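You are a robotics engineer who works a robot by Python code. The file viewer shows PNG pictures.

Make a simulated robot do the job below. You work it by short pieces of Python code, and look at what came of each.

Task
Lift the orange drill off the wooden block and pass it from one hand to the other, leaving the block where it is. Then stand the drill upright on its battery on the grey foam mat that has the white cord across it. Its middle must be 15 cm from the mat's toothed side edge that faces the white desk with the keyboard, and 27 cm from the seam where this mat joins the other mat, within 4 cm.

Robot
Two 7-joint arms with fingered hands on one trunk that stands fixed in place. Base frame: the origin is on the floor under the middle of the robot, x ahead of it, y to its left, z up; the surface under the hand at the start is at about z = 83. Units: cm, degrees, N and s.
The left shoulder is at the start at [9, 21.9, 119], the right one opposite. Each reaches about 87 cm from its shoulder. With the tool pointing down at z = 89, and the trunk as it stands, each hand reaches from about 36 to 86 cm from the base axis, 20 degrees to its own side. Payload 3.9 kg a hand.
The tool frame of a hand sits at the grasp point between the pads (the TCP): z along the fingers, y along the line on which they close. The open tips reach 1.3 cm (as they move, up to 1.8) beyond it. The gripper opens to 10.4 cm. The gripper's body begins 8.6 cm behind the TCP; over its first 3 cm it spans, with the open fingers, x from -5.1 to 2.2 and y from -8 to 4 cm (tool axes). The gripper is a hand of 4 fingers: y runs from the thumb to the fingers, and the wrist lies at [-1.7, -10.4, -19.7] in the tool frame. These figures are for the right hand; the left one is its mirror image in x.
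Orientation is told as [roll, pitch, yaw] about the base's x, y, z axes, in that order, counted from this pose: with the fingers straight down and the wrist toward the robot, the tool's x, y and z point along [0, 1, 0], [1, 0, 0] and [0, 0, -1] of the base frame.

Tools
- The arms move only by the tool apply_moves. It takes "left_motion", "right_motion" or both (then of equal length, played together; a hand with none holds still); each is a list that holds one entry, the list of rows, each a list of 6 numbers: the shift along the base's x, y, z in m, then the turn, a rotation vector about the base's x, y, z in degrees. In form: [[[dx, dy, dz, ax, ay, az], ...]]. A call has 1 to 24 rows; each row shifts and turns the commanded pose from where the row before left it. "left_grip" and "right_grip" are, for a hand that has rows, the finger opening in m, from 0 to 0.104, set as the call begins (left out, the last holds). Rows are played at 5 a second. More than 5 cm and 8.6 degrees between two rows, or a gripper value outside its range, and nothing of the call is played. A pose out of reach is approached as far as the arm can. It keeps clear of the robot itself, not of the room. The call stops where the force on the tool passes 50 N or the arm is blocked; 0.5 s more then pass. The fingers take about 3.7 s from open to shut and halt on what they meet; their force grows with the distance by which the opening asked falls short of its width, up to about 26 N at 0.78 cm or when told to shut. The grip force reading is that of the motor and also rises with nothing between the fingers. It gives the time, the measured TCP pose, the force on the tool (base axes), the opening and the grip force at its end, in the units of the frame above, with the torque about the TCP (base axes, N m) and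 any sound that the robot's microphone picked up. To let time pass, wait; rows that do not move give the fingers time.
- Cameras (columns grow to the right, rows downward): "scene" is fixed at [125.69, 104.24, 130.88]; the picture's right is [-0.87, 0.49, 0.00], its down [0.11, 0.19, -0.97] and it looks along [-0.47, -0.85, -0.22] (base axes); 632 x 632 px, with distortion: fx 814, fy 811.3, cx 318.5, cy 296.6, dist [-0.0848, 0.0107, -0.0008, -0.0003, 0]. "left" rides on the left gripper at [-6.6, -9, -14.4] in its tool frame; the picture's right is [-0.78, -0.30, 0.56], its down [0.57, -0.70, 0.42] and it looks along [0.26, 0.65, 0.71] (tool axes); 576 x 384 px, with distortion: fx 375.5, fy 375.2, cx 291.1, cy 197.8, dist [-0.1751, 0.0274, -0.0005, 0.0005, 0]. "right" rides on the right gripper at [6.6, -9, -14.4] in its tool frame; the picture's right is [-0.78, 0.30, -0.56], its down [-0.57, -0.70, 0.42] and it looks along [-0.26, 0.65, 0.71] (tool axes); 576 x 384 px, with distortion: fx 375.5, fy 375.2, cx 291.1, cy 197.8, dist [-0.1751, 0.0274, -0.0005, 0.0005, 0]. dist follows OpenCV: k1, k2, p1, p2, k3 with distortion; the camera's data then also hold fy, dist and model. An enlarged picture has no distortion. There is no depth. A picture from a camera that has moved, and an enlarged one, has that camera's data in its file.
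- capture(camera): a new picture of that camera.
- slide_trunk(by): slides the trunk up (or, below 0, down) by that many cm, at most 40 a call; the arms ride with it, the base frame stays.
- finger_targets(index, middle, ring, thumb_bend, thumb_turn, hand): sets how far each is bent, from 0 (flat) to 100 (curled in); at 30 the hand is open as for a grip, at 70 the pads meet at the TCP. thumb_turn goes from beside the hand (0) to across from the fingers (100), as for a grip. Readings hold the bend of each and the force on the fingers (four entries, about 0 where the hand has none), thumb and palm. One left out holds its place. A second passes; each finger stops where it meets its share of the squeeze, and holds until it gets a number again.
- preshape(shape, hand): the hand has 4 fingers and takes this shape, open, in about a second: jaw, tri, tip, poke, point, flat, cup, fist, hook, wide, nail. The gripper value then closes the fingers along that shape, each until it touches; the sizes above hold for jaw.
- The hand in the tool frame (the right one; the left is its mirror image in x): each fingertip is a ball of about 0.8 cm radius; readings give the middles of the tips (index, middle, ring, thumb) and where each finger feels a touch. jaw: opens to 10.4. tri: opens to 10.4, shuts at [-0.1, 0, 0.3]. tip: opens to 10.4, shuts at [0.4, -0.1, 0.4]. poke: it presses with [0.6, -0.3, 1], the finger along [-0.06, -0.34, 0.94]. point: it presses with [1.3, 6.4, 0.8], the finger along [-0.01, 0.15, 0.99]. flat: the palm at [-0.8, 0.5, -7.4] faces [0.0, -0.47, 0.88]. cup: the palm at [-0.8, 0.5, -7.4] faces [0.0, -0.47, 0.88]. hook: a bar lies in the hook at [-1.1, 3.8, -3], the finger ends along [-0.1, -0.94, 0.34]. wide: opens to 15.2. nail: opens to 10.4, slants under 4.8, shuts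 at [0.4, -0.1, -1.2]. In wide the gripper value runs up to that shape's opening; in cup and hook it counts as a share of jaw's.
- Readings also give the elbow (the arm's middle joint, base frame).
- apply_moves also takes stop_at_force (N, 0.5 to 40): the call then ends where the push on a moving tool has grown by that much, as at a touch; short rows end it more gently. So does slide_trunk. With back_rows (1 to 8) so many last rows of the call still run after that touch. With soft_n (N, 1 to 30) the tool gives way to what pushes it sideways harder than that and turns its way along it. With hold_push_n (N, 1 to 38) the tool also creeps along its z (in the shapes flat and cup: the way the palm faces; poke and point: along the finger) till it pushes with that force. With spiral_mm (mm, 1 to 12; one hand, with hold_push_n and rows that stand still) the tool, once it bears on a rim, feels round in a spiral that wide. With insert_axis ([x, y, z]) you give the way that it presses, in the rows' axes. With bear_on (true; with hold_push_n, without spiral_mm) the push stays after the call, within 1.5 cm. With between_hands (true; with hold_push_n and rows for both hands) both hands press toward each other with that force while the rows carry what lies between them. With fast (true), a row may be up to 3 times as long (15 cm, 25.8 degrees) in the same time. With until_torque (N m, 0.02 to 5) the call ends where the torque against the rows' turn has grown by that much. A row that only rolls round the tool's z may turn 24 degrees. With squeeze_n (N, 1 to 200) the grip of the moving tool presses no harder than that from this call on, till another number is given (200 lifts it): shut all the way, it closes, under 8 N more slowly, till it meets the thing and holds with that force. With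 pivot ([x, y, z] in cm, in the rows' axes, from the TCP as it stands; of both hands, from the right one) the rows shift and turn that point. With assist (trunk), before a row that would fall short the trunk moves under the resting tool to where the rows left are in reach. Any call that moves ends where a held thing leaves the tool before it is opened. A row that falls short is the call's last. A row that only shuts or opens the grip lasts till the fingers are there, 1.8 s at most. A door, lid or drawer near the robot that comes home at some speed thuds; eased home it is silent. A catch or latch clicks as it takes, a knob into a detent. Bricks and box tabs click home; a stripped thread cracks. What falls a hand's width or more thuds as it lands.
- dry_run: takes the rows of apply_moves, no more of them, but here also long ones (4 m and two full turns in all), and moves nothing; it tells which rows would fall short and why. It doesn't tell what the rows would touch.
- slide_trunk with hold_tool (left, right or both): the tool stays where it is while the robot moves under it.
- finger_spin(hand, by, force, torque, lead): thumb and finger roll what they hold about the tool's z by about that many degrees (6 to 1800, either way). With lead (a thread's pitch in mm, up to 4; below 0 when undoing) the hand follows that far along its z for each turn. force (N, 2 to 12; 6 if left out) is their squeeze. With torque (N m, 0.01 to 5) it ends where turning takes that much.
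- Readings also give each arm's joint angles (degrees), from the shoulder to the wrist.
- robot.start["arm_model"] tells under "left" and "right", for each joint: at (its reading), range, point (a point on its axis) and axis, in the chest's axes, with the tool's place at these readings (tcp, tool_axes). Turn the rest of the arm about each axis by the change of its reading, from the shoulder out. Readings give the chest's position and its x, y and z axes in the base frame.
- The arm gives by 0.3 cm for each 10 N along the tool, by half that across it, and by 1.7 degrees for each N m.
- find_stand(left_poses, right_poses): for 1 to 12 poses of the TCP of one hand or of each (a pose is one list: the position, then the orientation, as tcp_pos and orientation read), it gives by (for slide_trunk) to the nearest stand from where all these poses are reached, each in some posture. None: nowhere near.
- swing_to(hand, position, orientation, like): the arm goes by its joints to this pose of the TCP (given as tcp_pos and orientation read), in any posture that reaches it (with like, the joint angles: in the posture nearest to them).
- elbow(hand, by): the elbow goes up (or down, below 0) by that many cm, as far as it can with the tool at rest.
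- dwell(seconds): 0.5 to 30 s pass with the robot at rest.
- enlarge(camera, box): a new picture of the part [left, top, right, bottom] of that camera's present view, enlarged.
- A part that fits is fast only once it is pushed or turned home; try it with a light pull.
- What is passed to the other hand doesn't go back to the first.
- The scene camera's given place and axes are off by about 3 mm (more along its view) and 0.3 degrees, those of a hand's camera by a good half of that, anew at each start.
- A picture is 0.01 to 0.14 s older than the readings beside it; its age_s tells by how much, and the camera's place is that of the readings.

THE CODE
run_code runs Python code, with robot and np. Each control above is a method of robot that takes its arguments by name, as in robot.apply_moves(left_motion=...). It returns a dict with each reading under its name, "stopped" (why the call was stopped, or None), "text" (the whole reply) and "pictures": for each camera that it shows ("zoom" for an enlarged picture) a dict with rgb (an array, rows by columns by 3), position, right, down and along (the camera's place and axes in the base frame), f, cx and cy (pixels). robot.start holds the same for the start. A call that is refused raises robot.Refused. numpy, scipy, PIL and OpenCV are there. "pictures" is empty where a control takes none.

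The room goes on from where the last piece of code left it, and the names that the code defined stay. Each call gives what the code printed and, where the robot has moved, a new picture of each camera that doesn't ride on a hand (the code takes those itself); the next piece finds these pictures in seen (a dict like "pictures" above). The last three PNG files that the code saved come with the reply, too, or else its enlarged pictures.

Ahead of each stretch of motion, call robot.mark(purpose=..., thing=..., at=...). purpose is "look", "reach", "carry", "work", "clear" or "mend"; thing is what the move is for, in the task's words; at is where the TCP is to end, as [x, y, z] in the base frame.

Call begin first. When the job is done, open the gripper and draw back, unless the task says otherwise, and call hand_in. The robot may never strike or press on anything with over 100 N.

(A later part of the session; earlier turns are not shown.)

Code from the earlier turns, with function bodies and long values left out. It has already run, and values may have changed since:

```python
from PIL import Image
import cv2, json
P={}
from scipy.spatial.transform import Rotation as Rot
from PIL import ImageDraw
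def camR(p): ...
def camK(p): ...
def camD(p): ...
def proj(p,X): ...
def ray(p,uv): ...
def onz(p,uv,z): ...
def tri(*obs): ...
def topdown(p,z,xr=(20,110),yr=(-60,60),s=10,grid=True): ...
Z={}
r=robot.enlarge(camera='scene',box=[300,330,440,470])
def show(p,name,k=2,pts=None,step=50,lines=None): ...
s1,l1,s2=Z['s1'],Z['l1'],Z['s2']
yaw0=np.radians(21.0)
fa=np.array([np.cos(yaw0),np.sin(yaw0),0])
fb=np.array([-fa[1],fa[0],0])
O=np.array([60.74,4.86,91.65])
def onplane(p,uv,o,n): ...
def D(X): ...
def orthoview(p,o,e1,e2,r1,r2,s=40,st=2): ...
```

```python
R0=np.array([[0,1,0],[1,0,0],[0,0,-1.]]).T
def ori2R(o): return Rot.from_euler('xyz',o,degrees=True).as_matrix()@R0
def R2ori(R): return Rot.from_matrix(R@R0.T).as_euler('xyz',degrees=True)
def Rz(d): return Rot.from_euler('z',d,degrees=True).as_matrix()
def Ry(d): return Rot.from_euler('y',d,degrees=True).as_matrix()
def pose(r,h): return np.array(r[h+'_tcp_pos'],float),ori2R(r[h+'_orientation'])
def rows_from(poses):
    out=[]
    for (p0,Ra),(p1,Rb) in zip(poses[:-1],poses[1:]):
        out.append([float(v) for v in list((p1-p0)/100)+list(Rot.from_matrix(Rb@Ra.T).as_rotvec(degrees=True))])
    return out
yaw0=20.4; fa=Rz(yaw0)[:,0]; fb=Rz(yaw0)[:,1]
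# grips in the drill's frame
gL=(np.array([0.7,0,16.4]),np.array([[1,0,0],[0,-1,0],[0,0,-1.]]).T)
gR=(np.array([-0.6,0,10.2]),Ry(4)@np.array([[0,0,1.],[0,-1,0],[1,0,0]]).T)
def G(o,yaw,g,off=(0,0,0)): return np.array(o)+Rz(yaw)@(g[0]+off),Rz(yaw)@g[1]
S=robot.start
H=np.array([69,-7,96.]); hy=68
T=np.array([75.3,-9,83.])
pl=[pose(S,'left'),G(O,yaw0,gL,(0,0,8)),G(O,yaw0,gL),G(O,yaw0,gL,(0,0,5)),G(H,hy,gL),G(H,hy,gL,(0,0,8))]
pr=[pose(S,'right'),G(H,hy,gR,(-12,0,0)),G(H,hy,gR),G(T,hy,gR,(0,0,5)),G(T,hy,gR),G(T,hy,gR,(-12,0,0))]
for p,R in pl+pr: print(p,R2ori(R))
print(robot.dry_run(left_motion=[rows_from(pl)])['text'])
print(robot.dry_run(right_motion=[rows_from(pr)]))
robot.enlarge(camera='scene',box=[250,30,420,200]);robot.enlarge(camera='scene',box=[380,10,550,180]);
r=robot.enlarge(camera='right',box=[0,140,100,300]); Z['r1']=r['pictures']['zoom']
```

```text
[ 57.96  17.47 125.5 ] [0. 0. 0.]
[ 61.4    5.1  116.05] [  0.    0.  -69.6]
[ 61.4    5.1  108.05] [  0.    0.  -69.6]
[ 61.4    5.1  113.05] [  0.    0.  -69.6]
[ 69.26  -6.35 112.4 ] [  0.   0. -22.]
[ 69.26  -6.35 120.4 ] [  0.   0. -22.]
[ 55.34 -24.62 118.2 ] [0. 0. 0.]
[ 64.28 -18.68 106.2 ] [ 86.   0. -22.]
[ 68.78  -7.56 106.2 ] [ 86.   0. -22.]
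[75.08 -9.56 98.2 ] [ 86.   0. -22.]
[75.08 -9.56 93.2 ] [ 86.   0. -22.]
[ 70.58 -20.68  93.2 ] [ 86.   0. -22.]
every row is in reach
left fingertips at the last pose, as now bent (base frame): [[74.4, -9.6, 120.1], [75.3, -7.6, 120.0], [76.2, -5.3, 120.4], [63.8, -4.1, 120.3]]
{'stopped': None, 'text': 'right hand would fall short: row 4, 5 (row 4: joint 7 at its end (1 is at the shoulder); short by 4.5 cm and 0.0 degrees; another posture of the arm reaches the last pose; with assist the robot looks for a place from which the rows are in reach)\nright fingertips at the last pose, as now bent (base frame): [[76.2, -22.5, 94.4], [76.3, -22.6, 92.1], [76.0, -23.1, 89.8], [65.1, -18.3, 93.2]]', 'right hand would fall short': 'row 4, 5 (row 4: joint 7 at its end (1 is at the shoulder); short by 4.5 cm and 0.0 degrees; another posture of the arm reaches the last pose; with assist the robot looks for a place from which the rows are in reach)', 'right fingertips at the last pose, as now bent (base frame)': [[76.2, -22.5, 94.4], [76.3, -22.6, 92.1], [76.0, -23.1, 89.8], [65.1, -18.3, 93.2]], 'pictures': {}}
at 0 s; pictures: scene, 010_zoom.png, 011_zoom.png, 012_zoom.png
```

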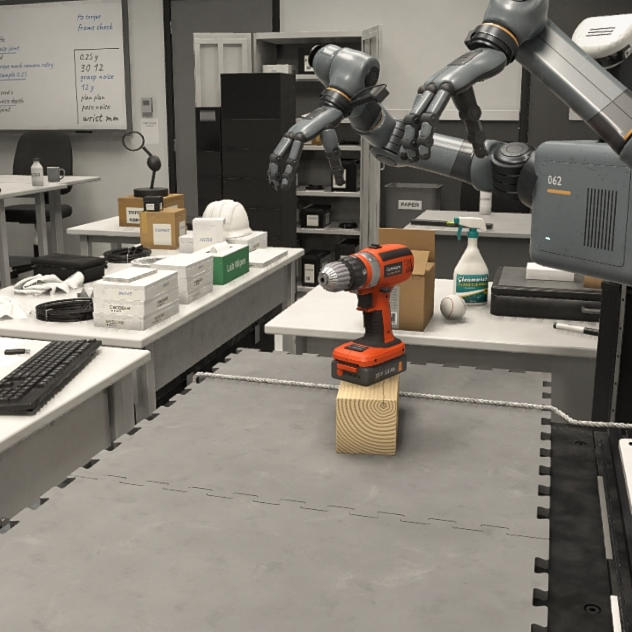

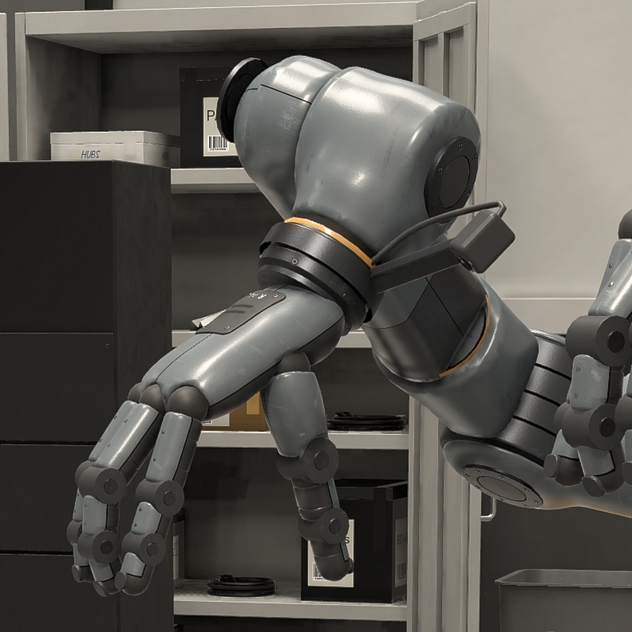

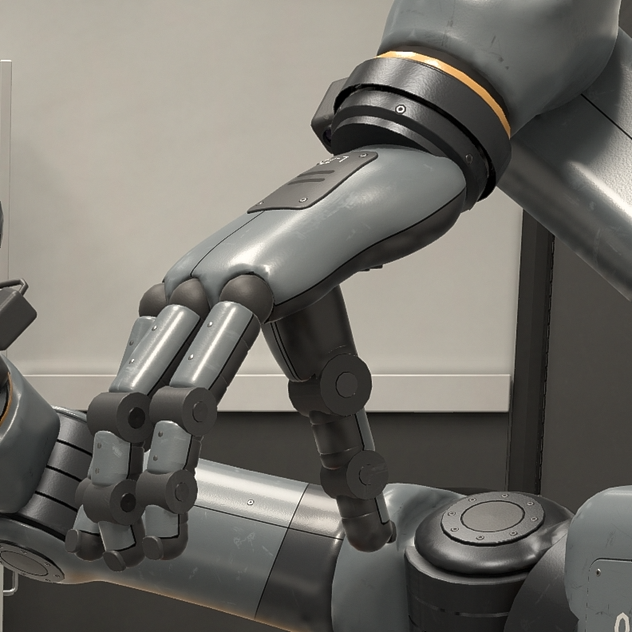

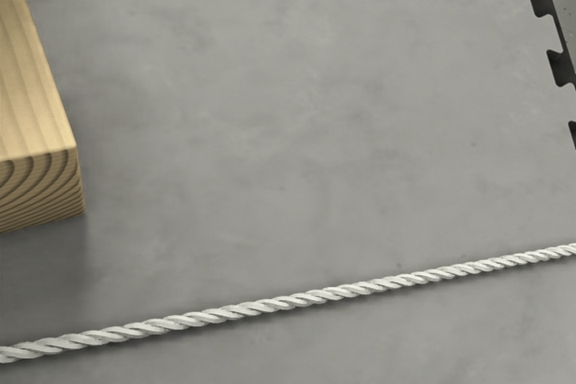

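```python
r1=Z['r1']
print('block far end', onz(r1,(77,147),91.65), onz(r1,(84,212),83.2), onz(r1,(22,0),91.65), onz(r1,(0,160),91.65))
AM=S['arm_model']
def fk(h,q,chest=np.array([0.1,-0.02,117.57])):
    m=AM[h]; R=np.eye(3); t=np.zeros(3); pts=[]; ax=[]
    for i in range(7):
        p=np.array(m['point'][i]); a=np.array(m['axis'][i]); a=a/np.linalg.norm(a)
        pts.append(R@p+t+chest); ax.append(R@a)
        Ri=Rot.from_rotvec(a*np.radians(q[i]-m['at'][i])).as_matrix()
        t=t+R@(p-Ri@p); R=R@Ri
    return R@np.array(m['tcp'])+t+chest, R@np.array(m['tool_axes']).T, np.array(pts), np.array(ax)
from scipy.optimize import least_squares
def ik(h,p,R,q0,dz=0,w=0.003):
    lo,hi=np.array(AM[h]['range']).T; ch=np.array([0.1,-0.02,117.57+dz])
    def f(q):
        a,b,_,_=fk(h,q,ch); return np.r_[a-p,Rot.from_matrix(b@R.T).as_rotvec()*30,w*(q-q0)]
    s=least_squares(f,np.clip(q0,lo+.1,hi-.1),bounds=(lo,hi)); return s.x,np.linalg.norm(s.fun[:6]),fk(h,s.x,ch)[2]
def interp(A,B,n):
    rv=Rot.from_matrix(B[1]@A[1].T).as_rotvec()
    return [(A[0]+(B[0]-A[0])*s,Rot.from_rotvec(rv*s).as_matrix()@A[1]) for s in np.linspace(0,1,n+1)[1:]]
def follow(h,ps,q=None,dz=0):
    q=np.array(S[h+'_joint angles']) if q is None else np.array(q,float)
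    for A,B in zip(ps[:-1],ps[1:]):
        for p,R in interp(A,B,4): q,e,pts=ik(h,p,R,q,dz)
        print(h,B[0],q.round(0),round(e,2),'elbow',pts[3],'j6',pts[5],'j7',pts[6])
follow('left',pl); follow('right',pr)
print('flipped'); follow('right',pr,[68.1, 83.9, -34.5, 100.3, 82.5, -85.9, 33])
```

```text
block far end [59.32 -4.35 91.65] [59.38 -4.13 83.2 ] [63.7   1.87 91.65] [57.35 -2.84 91.65]
left [ 61.4    5.1  116.05] [ 71.  38. -26.  89.  85. -93. -12.] 0.0 elbow [ 35.9   32.4  115.46] j6 [ 59.33  15.48 135.7 ] j7 [ 60.48  12.38 131.31]
left [ 61.4    5.1  108.05] [ 61.  38. -29.  94.  81. -87. -14.] 0.0 elbow [ 34.3   33.81 110.92] j6 [ 59.33  15.48 127.7 ] j7 [ 60.48  12.38 123.31]
left [ 61.4    5.1  113.05] [ 67.  38. -27.  91.  83. -91. -13.] 0.0 elbow [ 35.35  33.01 113.67] j6 [ 59.33  15.48 132.7 ] j7 [ 60.48  12.38 128.31]
left [ 69.26  -6.35 112.4 ] [ 81.  20. -45.  72.  51. -84.  36.] 0.0 elbow [ 38.1   21.96 117.01] j6 [ 60.21  -0.88 132.05] j7 [ 63.27  -2.12 127.66]
left [ 69.26  -6.35 120.4 ] [ 92.  19. -42.  64.  56. -88.  32.] 0.0 elbow [ 38.03  19.84 122.24] j6 [ 60.21  -0.88 140.05] j7 [ 63.27  -2.12 135.66]
right [ 64.28 -18.68 106.2 ] [  11.   50.  -13.   97.  -69.   16. -152.] 0.0 elbow [ 15.24 -43.59  99.4 ] j6 [ 47.2  -33.06 105.9 ] j7 [ 51.91 -30.23 105.59]
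right [ 68.78  -7.56 106.2 ] [  29.   43.  -24.   90. -108.   13. -113.] 0.0 elbow [ 23.08 -39.92 100.3 ] j6 [ 51.69 -21.93 105.9 ] j7 [ 56.41 -19.11 105.59]
right [75.08 -9.56 98.2 ] [  28.   11.    0.   65.  -89.   28. -172.] 0.18 elbow [ 24.03 -26.34  93.88] j6 [ 57.92 -23.89  98.07] j7 [ 62.63 -21.07  97.74]
right [75.08 -9.56 93.2 ] [  26.   10.   -1.   64.  -90.   26. -172.] 2.36 elbow [ 23.02 -26.24  93.23] j6 [ 57.08 -23.39  95.27] j7 [ 61.82 -20.67  94.62]
right [ 70.58 -20.68  93.2 ] [  17.   14.   11.   71.  -90.   40. -172.] 2.45 elbow [ 19.02 -29.38  91.86] j6 [ 52.72 -34.36  95.3 ] j7 [ 57.46 -31.64  94.66]
flipped
right [ 64.28 -18.68 106.2 ] [ 10.  51. -16. 115.  47. -16.  94.] 0.0 elbow [ 14.4  -44.    99.56] j6 [ 47.2  -33.06 105.89] j7 [ 51.91 -30.23 105.59]
right [ 68.78  -7.56 106.2 ] [ 21.  28. -21. 106.  27. -26.  96.] 0.0 elbow [ 20.84 -33.85  94.44] j6 [ 51.69 -21.93 105.89] j7 [ 56.41 -19.11 105.59]
right [75.08 -9.56 98.2 ] [ 30.  32. -31.  84.  40.  -7.  90.] 0.0 elbow [ 24.58 -34.67  97.37] j6 [ 57.99 -23.93  97.89] j7 [ 62.71 -21.1   97.59]
right [75.08 -9.56 93.2 ] [ 31.  32. -37.  77.  43.   1.  88.] 0.0 elbow [ 24.73 -34.31  97.28] j6 [ 57.99 -23.93  92.89] j7 [ 62.71 -21.1   92.59]
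right [ 70.58 -20.68  93.2 ] [ 26.  53. -44.  86.  47.  12.  99.] 0.0 elbow [ 20.56 -43.22 102.06] j6 [ 53.5  -35.06  92.89] j7 [ 58.21 -32.23  92.59]
at 0 s; pictures: none, as the robot has not moved
```

```python
for hy in [40,48,55,62]:
  for H in [np.array([69,-7,96.]),np.array([71,-7,93.])]:
    pl=[pose(S,'left'),G(O,yaw0,gL,(0,0,8)),G(O,yaw0,gL),G(O,yaw0,gL,(0,0,5)),G(H,hy,gL),G(H,hy,gL,(0,0,8))]
    pr=[pose(S,'right'),G(H,hy,gR,(-12,0,0)),G(H,hy,gR),G(T,hy,gR,(0,0,5)),G(T,hy,gR),G(T,hy,gR,(-12,0,0))]
    print(hy,H); print(' L',robot.dry_run(left_motion=[rows_from(pl)])['text'].split('\n')[0]); print(' R',robot.dry_run(right_motion=[rows_from(pr)])['text'].split('\n')[0])
  follow('right',pr); follow('left',[pl[0]]+pl[-2:])
for c in P: topdown(P[c],83.2,xr=(65,110),yr=(-35,30),s=18).save(f'td_{c}.png')
```

```text
40 [69. -7. 96.]
 L every row is in reach
 R right hand would fall short: row 2, 3 (row 2: the arm would meet the robot's body; short by 9.8 cm and 0.0 degrees; another posture of the arm reaches the last pose; with assist the robot looks for a place from which the rows are in reach)
40 [71. -7. 93.]
 L every row is in reach
 R right hand would fall short: row 2, 3 (row 2: the arm would meet the robot's body; short by 8.1 cm and 0.0 degrees; another posture of the arm reaches the last pose; with assist the robot looks for a place from which the rows are in reach)
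right [ 61.35 -15.1  103.2 ] [  -4.    1.    4.  121. -164.   31. -105.] 0.01 elbow [  8.2  -23.31  88.56] j6 [ 39.52 -19.78 102.9 ] j7 [ 45.01 -19.5  102.59]
right [ 70.54  -7.39 103.2 ] [  14.  -23.   14.   99. -164.   24. -132.] 0.41 elbow [ 15.83 -11.25  92.05] j6 [ 48.78 -12.41 102.62] j7 [ 54.27 -12.07 102.35]
right [74.84 -9.39 98.2 ] [  20.  -13.   14.   83. -158.   15. -130.] 0.0 elbow [ 19.06 -15.9   91.68] j6 [ 53.01 -14.06  97.9 ] j7 [ 58.5  -13.78  97.59]
right [74.84 -9.39 93.2 ] [  18.   -6.    8.   76. -153.    7. -127.] 0.0 elbow [ 18.9  -19.03  91.04] j6 [ 53.01 -14.06  92.9 ] j7 [ 58.5  -13.78  92.59]
right [ 65.65 -17.1   93.2 ] [  -1.    4.    4.   97. -142.   11. -125.] 0.0 elbow [  9.76 -24.76  88.74] j6 [ 43.82 -21.77  92.9 ] j7 [ 49.31 -21.49  92.59]
left [ 71.54  -6.55 109.4 ] [ 84.  19. -43.  58.  69. -74.  -1.] 0.0 elbow [ 38.15  20.91 117.94] j6 [ 66.1    2.53 129.05] j7 [ 68.23  -0.   124.66]
left [ 71.54  -6.55 117.4 ] [ 94.  17. -41.  47.  73. -79.  -4.] 0.0 elbow [ 37.79  18.47 123.35] j6 [ 66.11   2.53 137.05] j7 [ 68.23  -0.   132.66]
48 [69. -7. 96.]
 L every row is in reach
 R every row is in reach
48 [71. -7. 93.]
 L every row is in reach
 R every row is in reach
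right [ 62.57 -16.36 103.2 ] [   4.   39.   -5.  117. -164.   27.  -68.] 0.0 elbow [ 11.95 -40.09  95.07] j6 [ 41.6  -24.03 102.9 ] j7 [ 47.   -22.99 102.59]
right [ 70.6   -7.45 103.2 ] [  17.    6.   -1.   98. -164.   28. -101.] 0.0 elbow [ 18.59 -24.57  90.82] j6 [ 49.63 -15.11 102.9 ] j7 [ 55.03 -14.07 102.59]
right [74.9  -9.45 98.2 ] [  22.   13.   -4.   82. -157.   16. -100.] 0.0 elbow [ 21.43 -27.61  92.58] j6 [ 53.93 -17.11  97.9 ] j7 [ 59.33 -16.07  97.59]
right [74.9  -9.45 93.2 ] [  22.   15.   -8.   75. -156.    7.  -98.] 0.0 elbow [ 21.23 -28.29  92.63] j6 [ 53.93 -17.11  92.9 ] j7 [ 59.33 -16.07  92.59]
right [ 66.87 -18.36  93.2 ] [   6.   31.   -9.   93. -146.    7.  -94.] 0.0 elbow [ 13.18 -36.87  93.12] j6 [ 45.9  -26.03  92.9 ] j7 [ 51.3  -24.99  92.59]
left [ 71.47  -6.48 109.4 ] [ 83.  20. -46.  62.  65. -74.  10.] 0.0 elbow [ 38.13  21.66 117.53] j6 [ 64.83   1.76 129.05] j7 [ 67.29  -0.46 124.66]
left [ 71.47  -6.48 117.4 ] [ 93.  19. -43.  53.  69. -79.   7.] 0.0 elbow [ 37.96  19.46 122.66] j6 [ 64.83   1.76 137.05] j7 [ 67.29  -0.46 132.66]
55 [69. -7. 96.]
 L every row is in reach
 R every row is in reach
55 [71. -7. 93.]
 L every row is in reach
 R every row is in reach
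right [ 63.77 -17.32 103.2 ] [   7.   45.   -7.  107. -138.   17.  -87.] 0.0 elbow [ 13.38 -42.44  97.51] j6 [ 43.89 -27.49 102.9 ] j7 [ 49.13 -25.79 102.59]
right [ 70.66  -7.49 103.2 ] [  22.   25.  -11.   95. -154.   23.  -88.] 0.0 elbow [ 21.17 -33.22  94.32] j6 [ 50.78 -17.65 102.9 ] j7 [ 56.01 -15.96 102.59]
right [74.96 -9.49 98.2 ] [  29.   31.  -20.   78. -148.   10.  -86.] 0.0 elbow [ 24.11 -34.81  97.1 ] j6 [ 55.08 -19.65  97.9 ] j7 [ 60.31 -17.96  97.59]
right [74.96 -9.49 93.2 ] [  29.   30.  -24.   72. -149.    2.  -85.] 0.0 elbow [ 24.1  -34.31  96.79] j6 [ 55.08 -19.65  92.9 ] j7 [ 60.31 -17.96  92.59]
right [ 68.07 -19.32  93.2 ] [  16.   49.  -24.   86. -141.   -3.  -79.] 0.0 elbow [ 17.22 -42.96  99.59] j6 [ 48.19 -29.48  92.9 ] j7 [ 53.42 -27.79  92.59]
left [ 71.4   -6.43 109.4 ] [ 82.  21. -47.  65.  61. -74.  19.] 0.0 elbow [ 38.12  22.01 117.36] j6 [ 63.81   0.94 129.05] j7 [ 66.52  -0.96 124.66]
left [ 71.4   -6.43 117.4 ] [ 92.  20. -45.  57.  65. -79.  16.] 0.0 elbow [ 38.02  19.92 122.34] j6 [ 63.81   0.94 137.05] j7 [ 66.52  -0.96 132.66]
62 [69. -7. 96.]
 L every row is in reach
 R every row is in reach
62 [71. -7. 93.]
 L every row is in reach
 R every row is in reach
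right [ 65.08 -18.13 103.2 ] [  26.   72.  -39.   97.  -99.   -8. -101.] 0.01 elbow [ 18.01 -48.27 109.55] j6 [ 46.59 -30.63 102.9 ] j7 [ 51.57 -28.31 102.59]
right [ 70.72  -7.53 103.2 ] [  46.   57.  -62.   89.  -57.  -19. -142.] 0.0 elbow [ 26.73 -42.43 108.06] j6 [ 52.23 -20.04 102.9 ] j7 [ 57.21 -17.72 102.59]
right [75.02 -9.53 98.2 ] [  51.   51.  -65.   70.  -94.  -15. -103.] 0.0 elbow [ 29.21 -39.97 108.12] j6 [ 56.52 -22.04  97.9 ] j7 [ 61.51 -19.72  97.59]
right [75.02 -9.53 93.2 ] [  52.   48.  -70.   63. -101.  -21.  -94.] 0.0 elbow [ 29.97 -38.38 107.07] j6 [ 56.53 -22.04  92.9 ] j7 [ 61.51 -19.72  92.59]
right [ 69.38 -20.13  93.2 ] [  48.   66.  -75.   76. -107.  -27.  -82.] 0.0 elbow [ 24.81 -45.21 111.21] j6 [ 50.89 -32.63  92.9 ] j7 [ 55.88 -30.32  92.59]
left [ 71.33  -6.38 109.4 ] [ 82.  21. -49.  67.  57. -76.  28.] 0.0 elbow [ 38.12  22.1  117.33] j6 [ 62.89   0.01 129.05] j7 [ 65.81  -1.55 124.66]
left [ 71.33  -6.38 117.4 ] [ 92.  20. -46.  59.  62. -80.  25.] 0.0 elbow [ 38.04  20.07 122.2 ] j6 [ 62.89   0.   137.05] j7 [ 65.82  -1.55 132.66]
at 0 s; pictures: scene, td_scene.png, td_left.png, td_right.png
```

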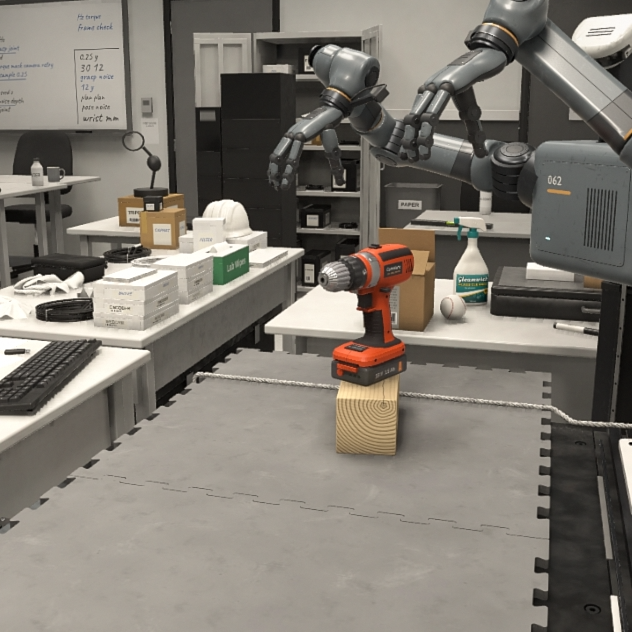

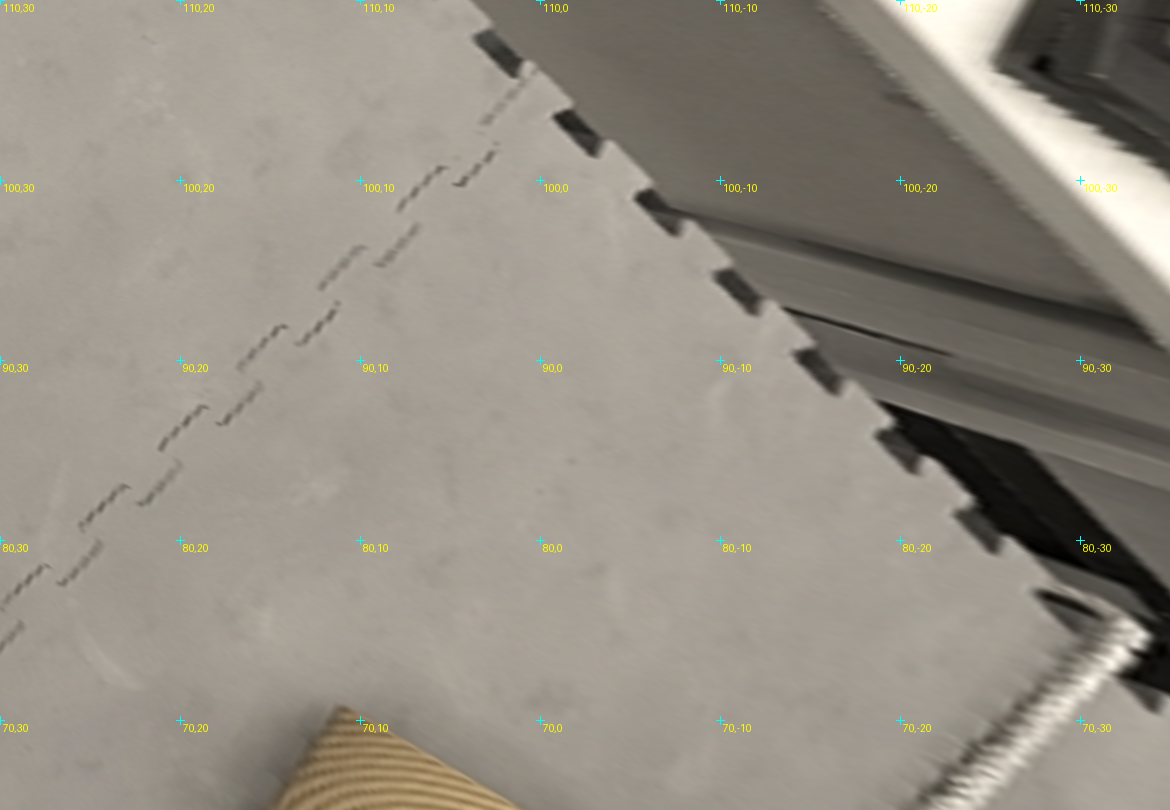

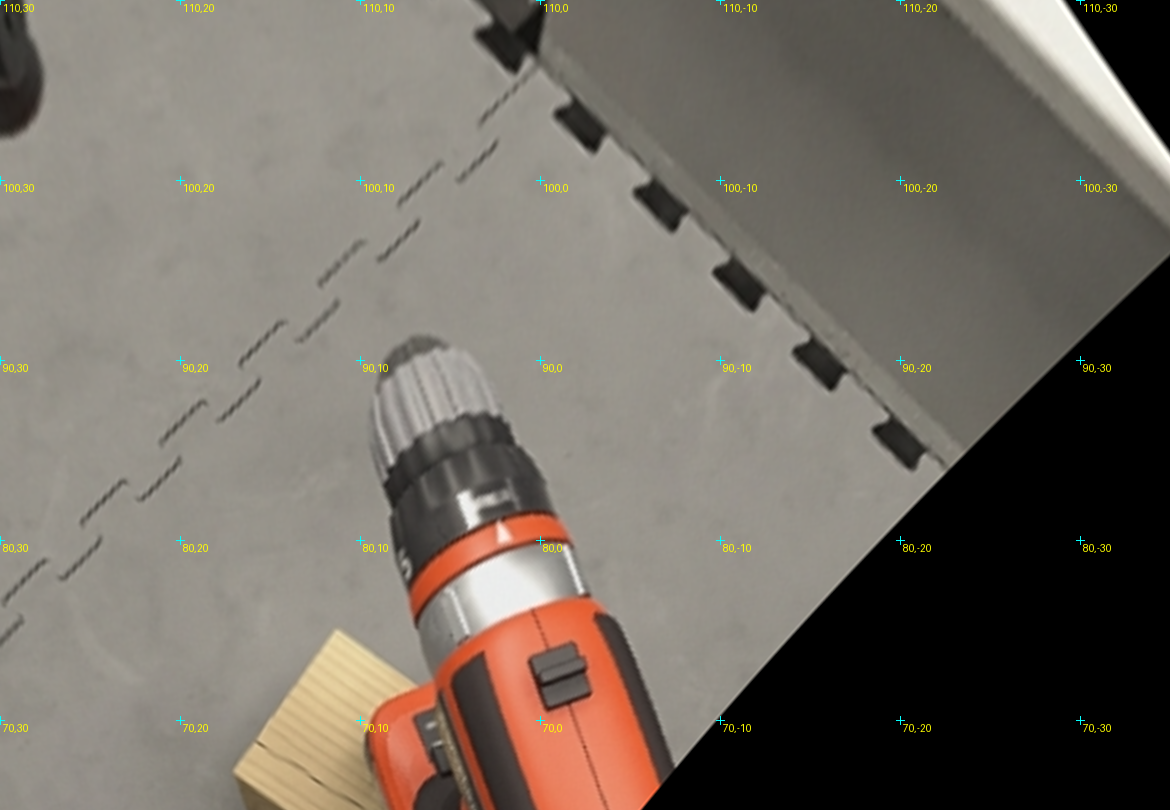

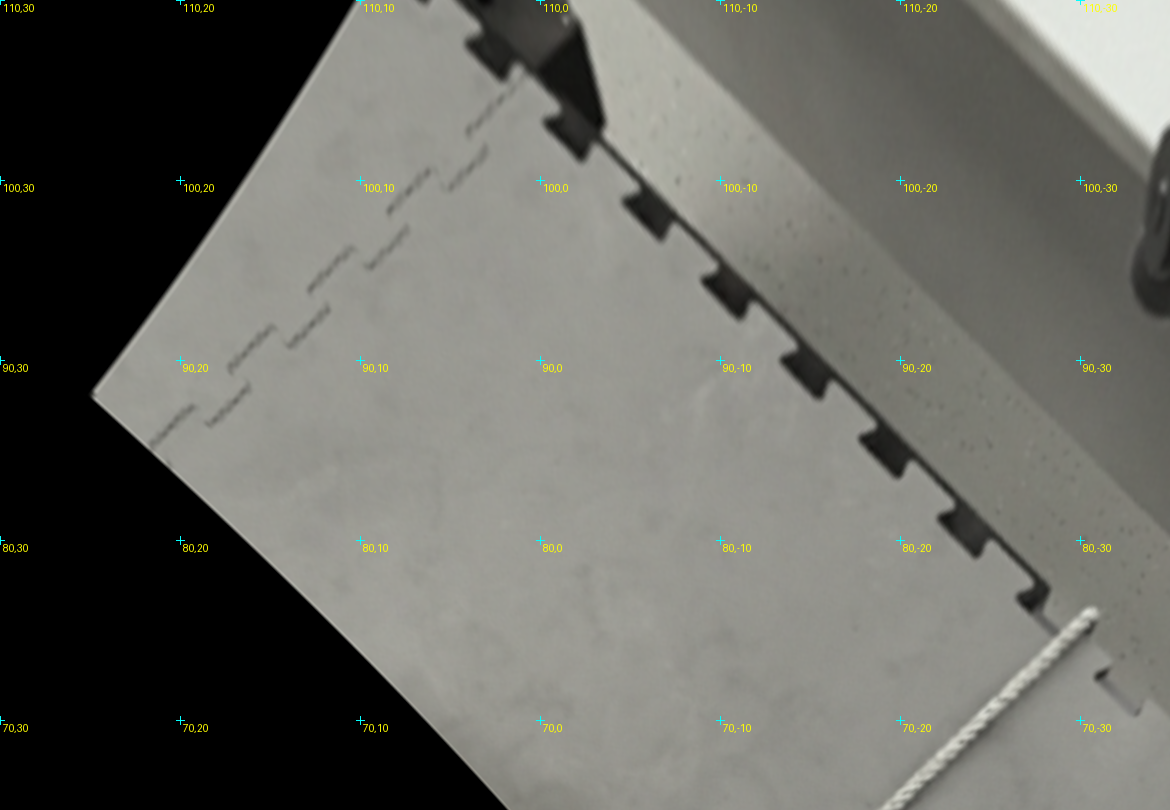

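```python
def ss(t): t=np.clip(t,0,1); return t*t*(3-2*t)
def bez(C,t):
    C=[np.array(c,float) for c in C]
    while len(C)>1: C=[a+(b-a)*t for a,b in zip(C[:-1],C[1:])]
    return C[0]
def path(A,B,n,via=(),rot=(0,1)):
    rv=Rot.from_matrix(B[1]@A[1].T).as_rotvec(); out=[]
    for t in np.linspace(0,1,n+1):
        out.append((bez([A[0],*via,B[0]],ss(t)),Rot.from_rotvec(rv*ss((t-rot[0])/(rot[1]-rot[0]))).as_matrix()@A[1]))
    return out
def lim(rows): a=np.array(rows); return np.linalg.norm(a[:,:3],axis=1).max()*100,np.linalg.norm(a[:,3:],axis=1).max()
A=pose(S,'left'); B=G(O,yaw0,gL)
ps=path(A,B,22,via=[B[0]+[0,0,17],B[0]+[0,0,12],B[0]+[0,0,7]],rot=(0,0.6))
rows=rows_from(ps); print(lim(rows))
for p,R in ps[8:]: print(p,R2ori(R))
d=robot.dry_run(left_motion=[rows])['text']; print(d)
if d.startswith('every'):
    robot.mark(purpose='reach',thing='orange drill',at=B[0].tolist())
    r=robot.apply_moves(left_motion=[rows]); print(r['text'])
    pL=robot.capture(camera='left')['pictures']['left']; show(pL,'a.png')
    z=robot.enlarge(camera='scene',box=[280,180,480,400])['pictures']['zoom']; show(z,'b.png')
```

```text
(np.float64(1.6401486139860706), np.float64(7.8921445863594615))
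[ 60.57   8.06 122.93] [  0.     0.   -45.71]
[ 60.84   7.11 121.97] [  0.     0.   -52.95]
[ 61.04   6.39 120.87] [  0.     0.   -59.31]
[ 61.18   5.88 119.64] [  0.     0.   -64.44]
[ 61.28   5.53 118.32] [  0.     0.   -67.98]
[ 61.34   5.32 116.95] [  0.     0.   -69.55]
[ 61.37   5.2  115.54] [  0.    0.  -69.6]
[ 61.38   5.14 114.15] [  0.    0.  -69.6]
[ 61.39   5.12 112.8 ] [  0.    0.  -69.6]
[ 61.4    5.11 111.54] [  0.    0.  -69.6]
[ 61.4   5.1 110.4] [  0.    0.  -69.6]
[ 61.4    5.1  109.44] [  0.    0.  -69.6]
[ 61.4   5.1 108.7] [  0.    0.  -69.6]
[ 61.4    5.1  108.22] [  0.    0.  -69.6]
[ 61.4    5.1  108.05] [  0.    0.  -69.6]
every row is in reach
left fingertips at the last pose, as now bent (base frame): [[62.4, -0.8, 107.8], [64.6, -0.1, 107.7], [66.8, 0.7, 108.1], [59.4, 10.8, 108.0]]
t: 4.7
left_tcp_pos: [61.43, 5.22, 108.0]
left_orientation: [0.0, 0.2, -69.4]
left_force: [-0.3, 0.4, 1.0]
left_torque: [0.02, 0.0, -0.02]
left_opening: 10.35
left_grip_force: 0.0
left_shape: jaw
left_bend: [30.0, 30.0, 30.0, 30.0, 98.0]
left_finger forces: [0.0, 0.1, 0.0, 0.0, 0.1, 0.0]
left_fingertips: [[-1.22, 5.97, 0.3], [1.13, 5.97, 0.38], [3.5, 5.97, -0.01], [-0.01, -5.99, 0.09]]
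left_joint angles: [64.1, 42.2, -33.7, 94.2, 84.7, -83.3, -13.4]
left_elbow: [33.89, 34.69, 112.67]
right_tcp_pos: [55.37, -24.62, 118.18]
right_orientation: [0.0, 0.0, 0.0]
right_force: [0.3, -0.4, -0.6]
right_torque: [-0.02, 0.01, 0.01]
right_opening: 10.35
right_grip_force: 0.1
right_shape: jaw
right_bend: [30.0, 30.0, 30.0, 30.0, 98.0]
right_finger forces: [0.0, 0.1, 0.0, 0.1, 0.0, 0.0]
right_fingertips: [[1.24, 5.89, 0.24], [-1.09, 5.97, 0.44], [-3.52, 5.91, 0.0], [-0.03, -6.03, 0.07]]
right_joint angles: [68.2, 83.9, -34.5, 100.3, -97.5, 86.0, -147.2]
right_elbow: [21.98, -47.26, 123.74]
left joints allow a turn about the tool's z of: [70.0, -190.0]
trunk travel left (down, up): [-62.8, 31.2]
chest position: [0.11, -0.02, 117.52]
chest axes: [[1.0, 0.0, -0.0002], [0.0, 1.0, 0.0001], [0.0002, -0.0001, 1.0]]
at 5 s; pictures: scene, a.png, b.png
```

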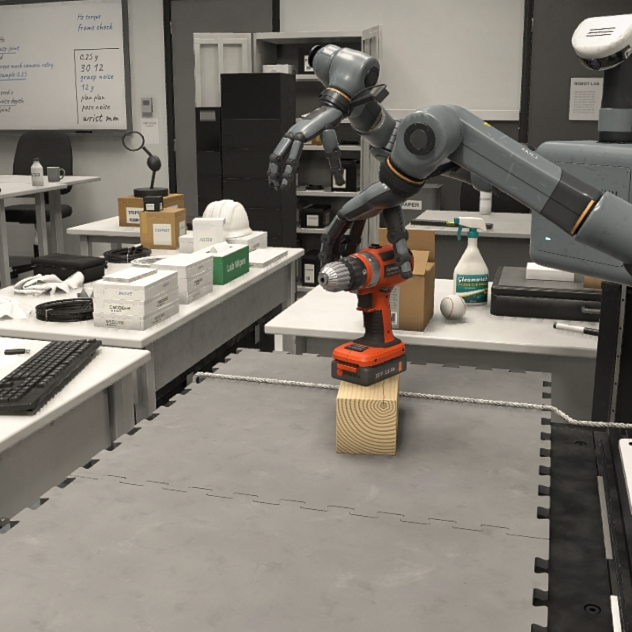

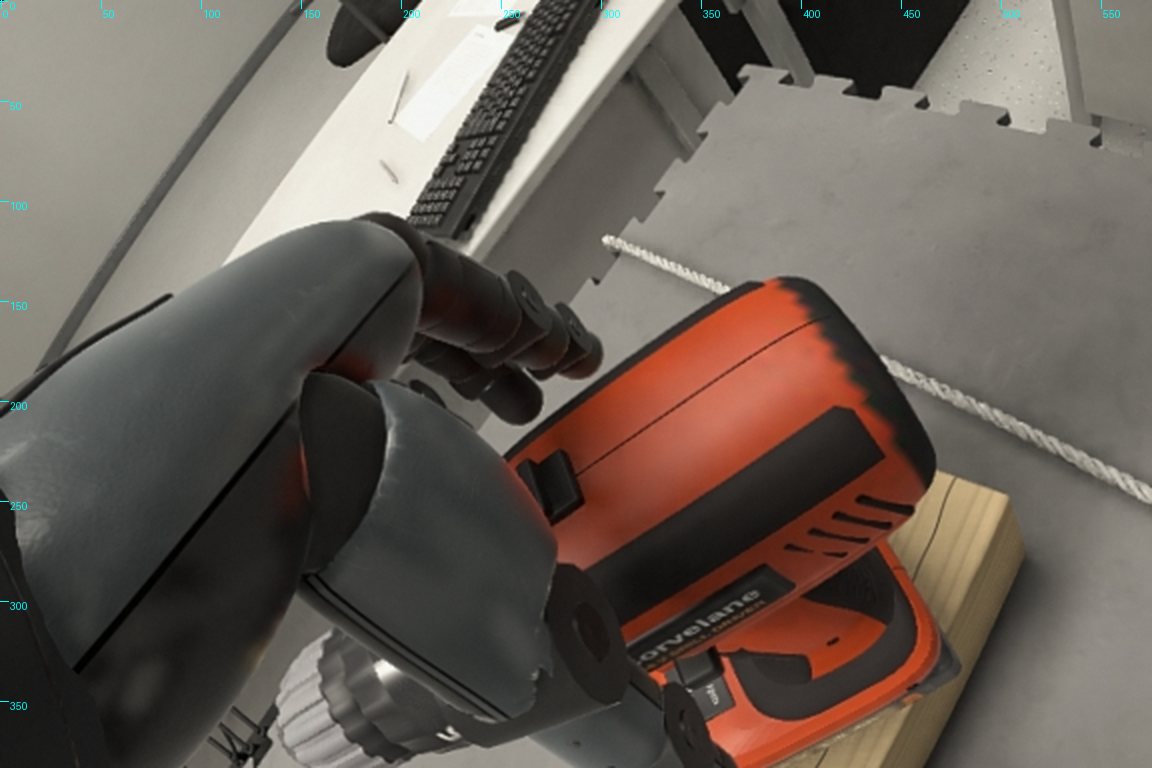

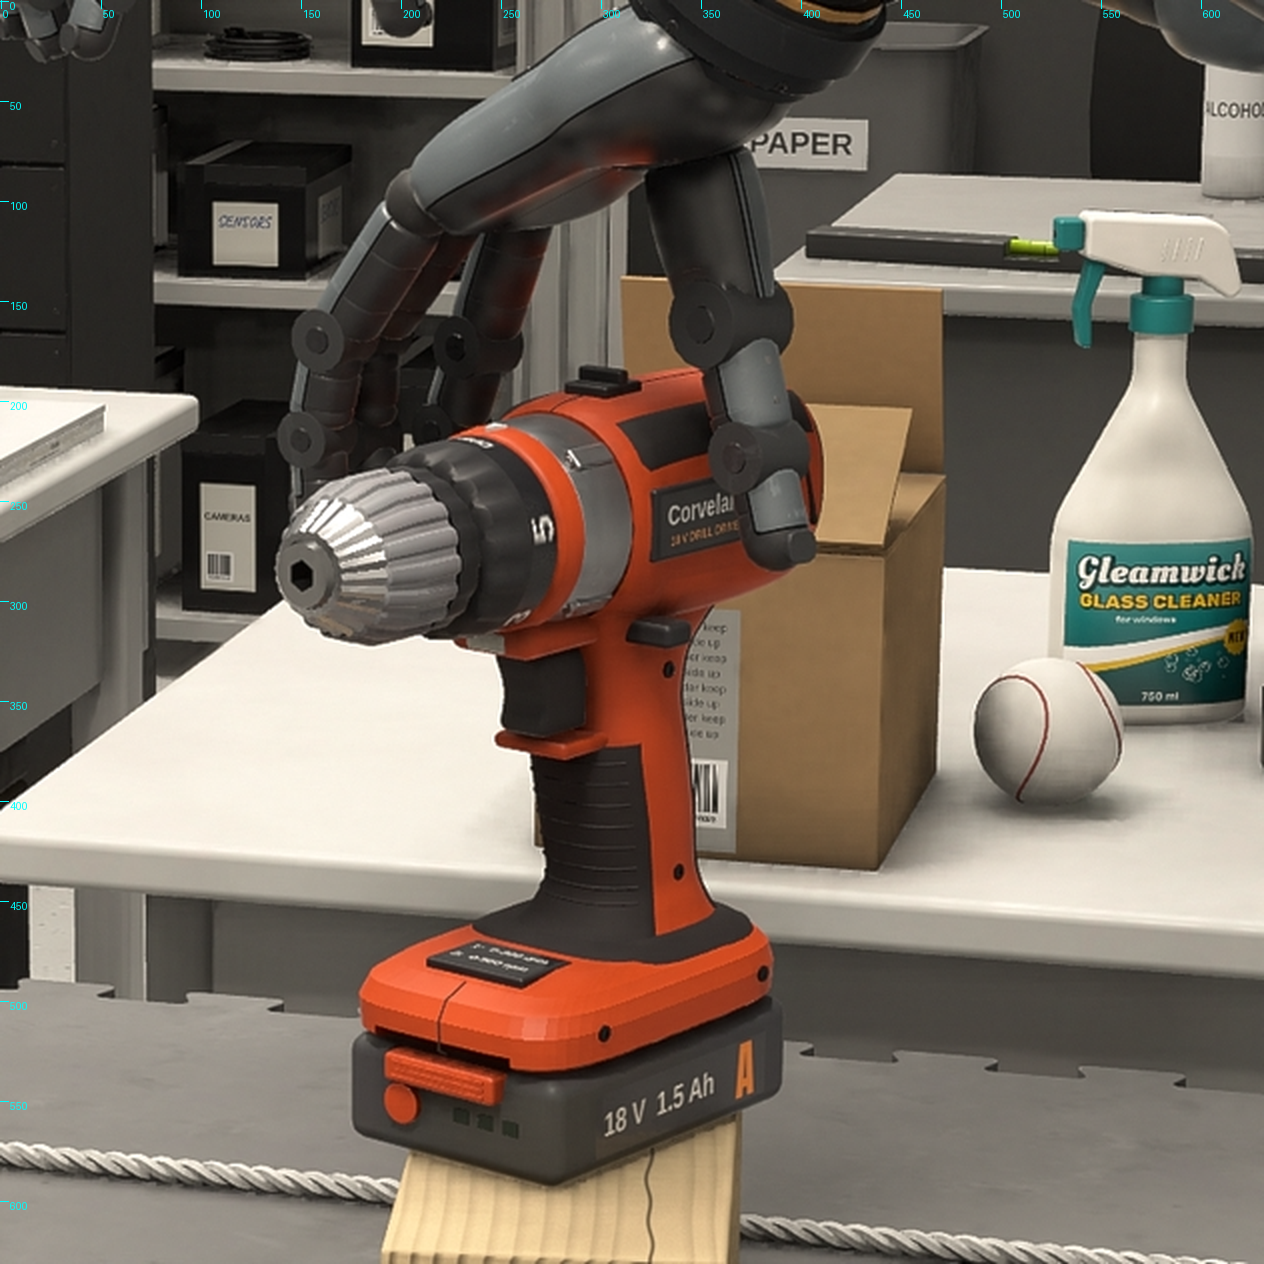

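```python
def brief(r,hs=('left','right')):
    print('t',r['t'],'stopped',r['stopped'])
    for l in r['text'].split('\n'):
        if any(l.startswith(h) for h in hs) or not l.startswith(('left','right','t:','chest axes','trunk')): print('  ',l)
def zoom(c,box): return robot.enlarge(camera=c,box=box)['pictures']['zoom']
l2=zoom('left',[240,120,540,384])
robot.mark(purpose='reach',thing='orange drill',at=B[0].tolist())
r=robot.apply_moves(left_motion=[[[0]*6]*3],left_grip=0.0); brief(r,['left'])
l3=zoom('left',[240,120,540,384]); show(l3,'a.png')
s3=zoom('scene',[280,180,480,400]); show(s3,'b.png')
```

```text
t 8.3 stopped None
   left_tcp_pos: [61.43, 5.2, 107.99]
   left_orientation: [-0.1, 0.1, -69.5]
   left_force: [-0.1, -2.7, 0.6]
   left_mean force: [0.15, -0.64, -0.02]
   left_torque: [-0.07, -0.07, -0.05]
   left_opening: 4.33
   left_grip_force: 25.7
   left_shape: jaw
   left_bend: [53.0, 53.0, 54.0, 56.0, 100.0]
   left_finger forces: [15.5, 8.6, 4.0, 0.0, 26.4, 0.1]
   left_fingertips: [[-1.02, 3.03, 0.39], [1.12, 3.01, 0.42], [3.22, 2.88, 0.03], [-0.08, -3.46, 0.35]]
   left_touch: [[-0.99, 2.55, 0.38], [1.12, 2.51, 0.27], [3.19, 2.27, -0.1], [0.04, -3.01, 0.19]]
   left_joint angles: [64.1, 42.2, -33.7, 94.2, 84.8, -83.3, -13.5]
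   left_elbow: [33.89, 34.69, 112.67]
   left joints allow a turn about the tool's z of: [70.0, -190.0]
   chest position: [0.13, -0.06, 117.52]
at 8 s; pictures: scene, a.png, b.png
```

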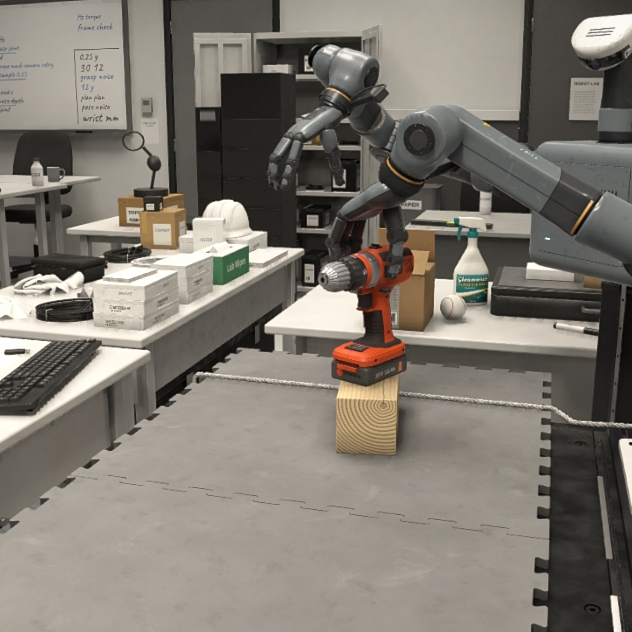

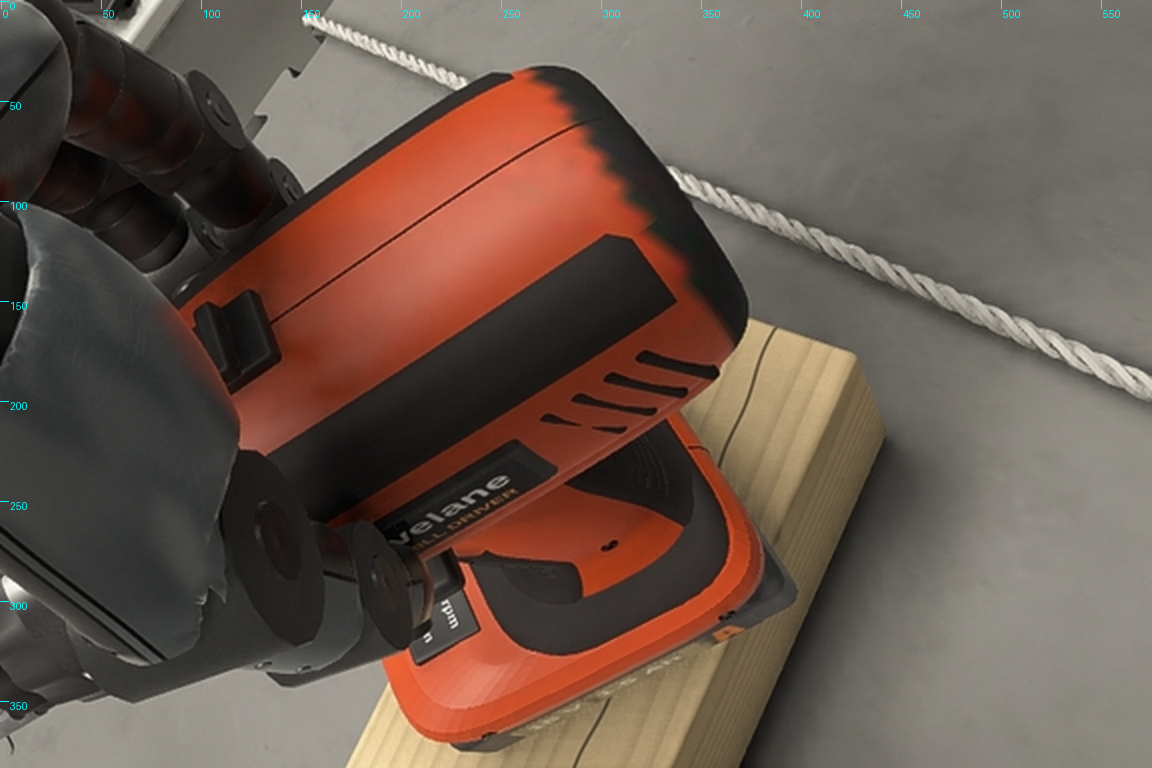

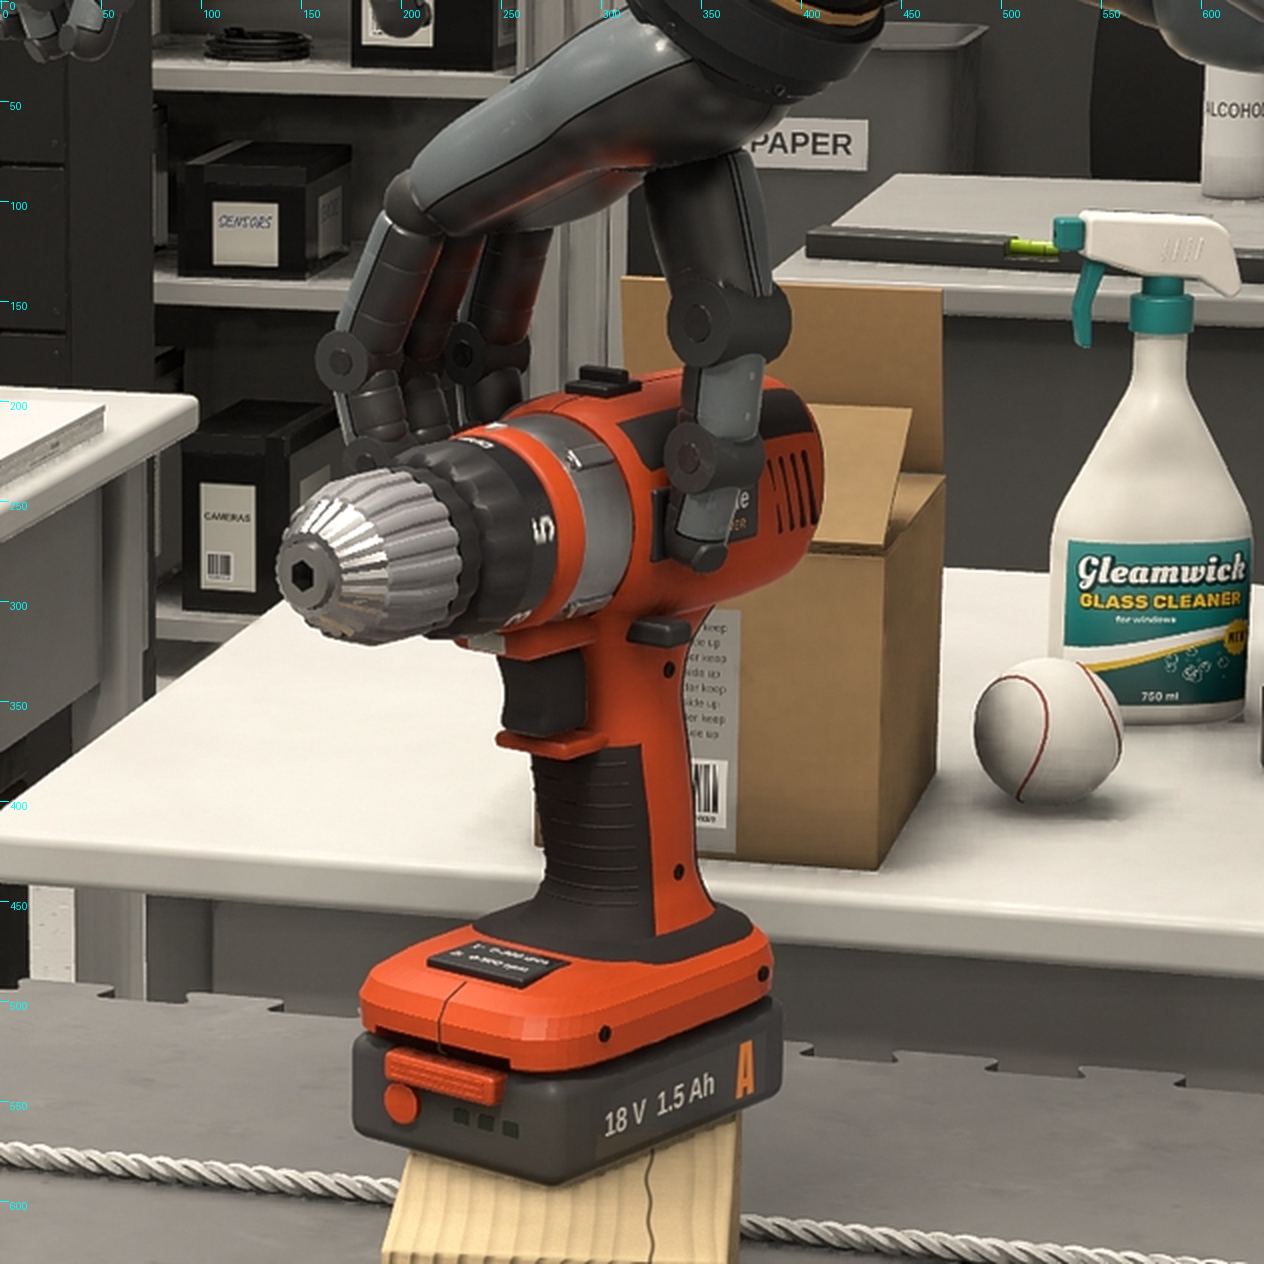

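```python
rG=r; A=pose(r,'left'); B=(A[0]+[0,0,3.5],A[1])
robot.mark(purpose='carry',thing='orange drill',at=B[0].tolist())
r=robot.apply_moves(left_motion=[rows_from(path(A,B,7))]); brief(r,['left'])
l4=zoom('left',[240,120,540,384]); show(l4,'a.png')
s4=zoom('scene',[280,180,480,400]); show(s4,'b.png')
```

```text
t 10.8 stopped None
   left_tcp_pos: [61.5, 5.21, 111.62]
   left_orientation: [-0.2, 0.2, -69.5]
   left_force: [-0.5, 0.2, -8.7]
   left_torque: [-0.03, 0.06, 0.0]
   left_opening: 4.27
   left_grip_force: 26.1
   left_shape: jaw
   left_bend: [53.0, 53.0, 54.0, 56.0, 100.0]
   left_finger forces: [15.1, 8.2, 3.1, 0.0, 26.5, 0.1]
   left_fingertips: [[-0.9, 2.97, 0.35], [1.12, 3.01, 0.42], [3.22, 2.88, 0.03], [-0.01, -3.56, 0.24]]
   left_touch: [[-1.01, 2.52, 0.42], [1.1, 2.5, 0.24], [3.17, 2.27, 0.13], [0.01, -3.0, 0.32]]
   left_joint angles: [67.9, 42.1, -32.1, 92.6, 86.7, -86.4, -12.4]
   left_elbow: [35.01, 34.47, 114.46]
   left joints allow a turn about the tool's z of: [70.0, -180.0]
   chest position: [0.23, 0.03, 117.46]
at 11 s; pictures: scene, a.png, b.png
```

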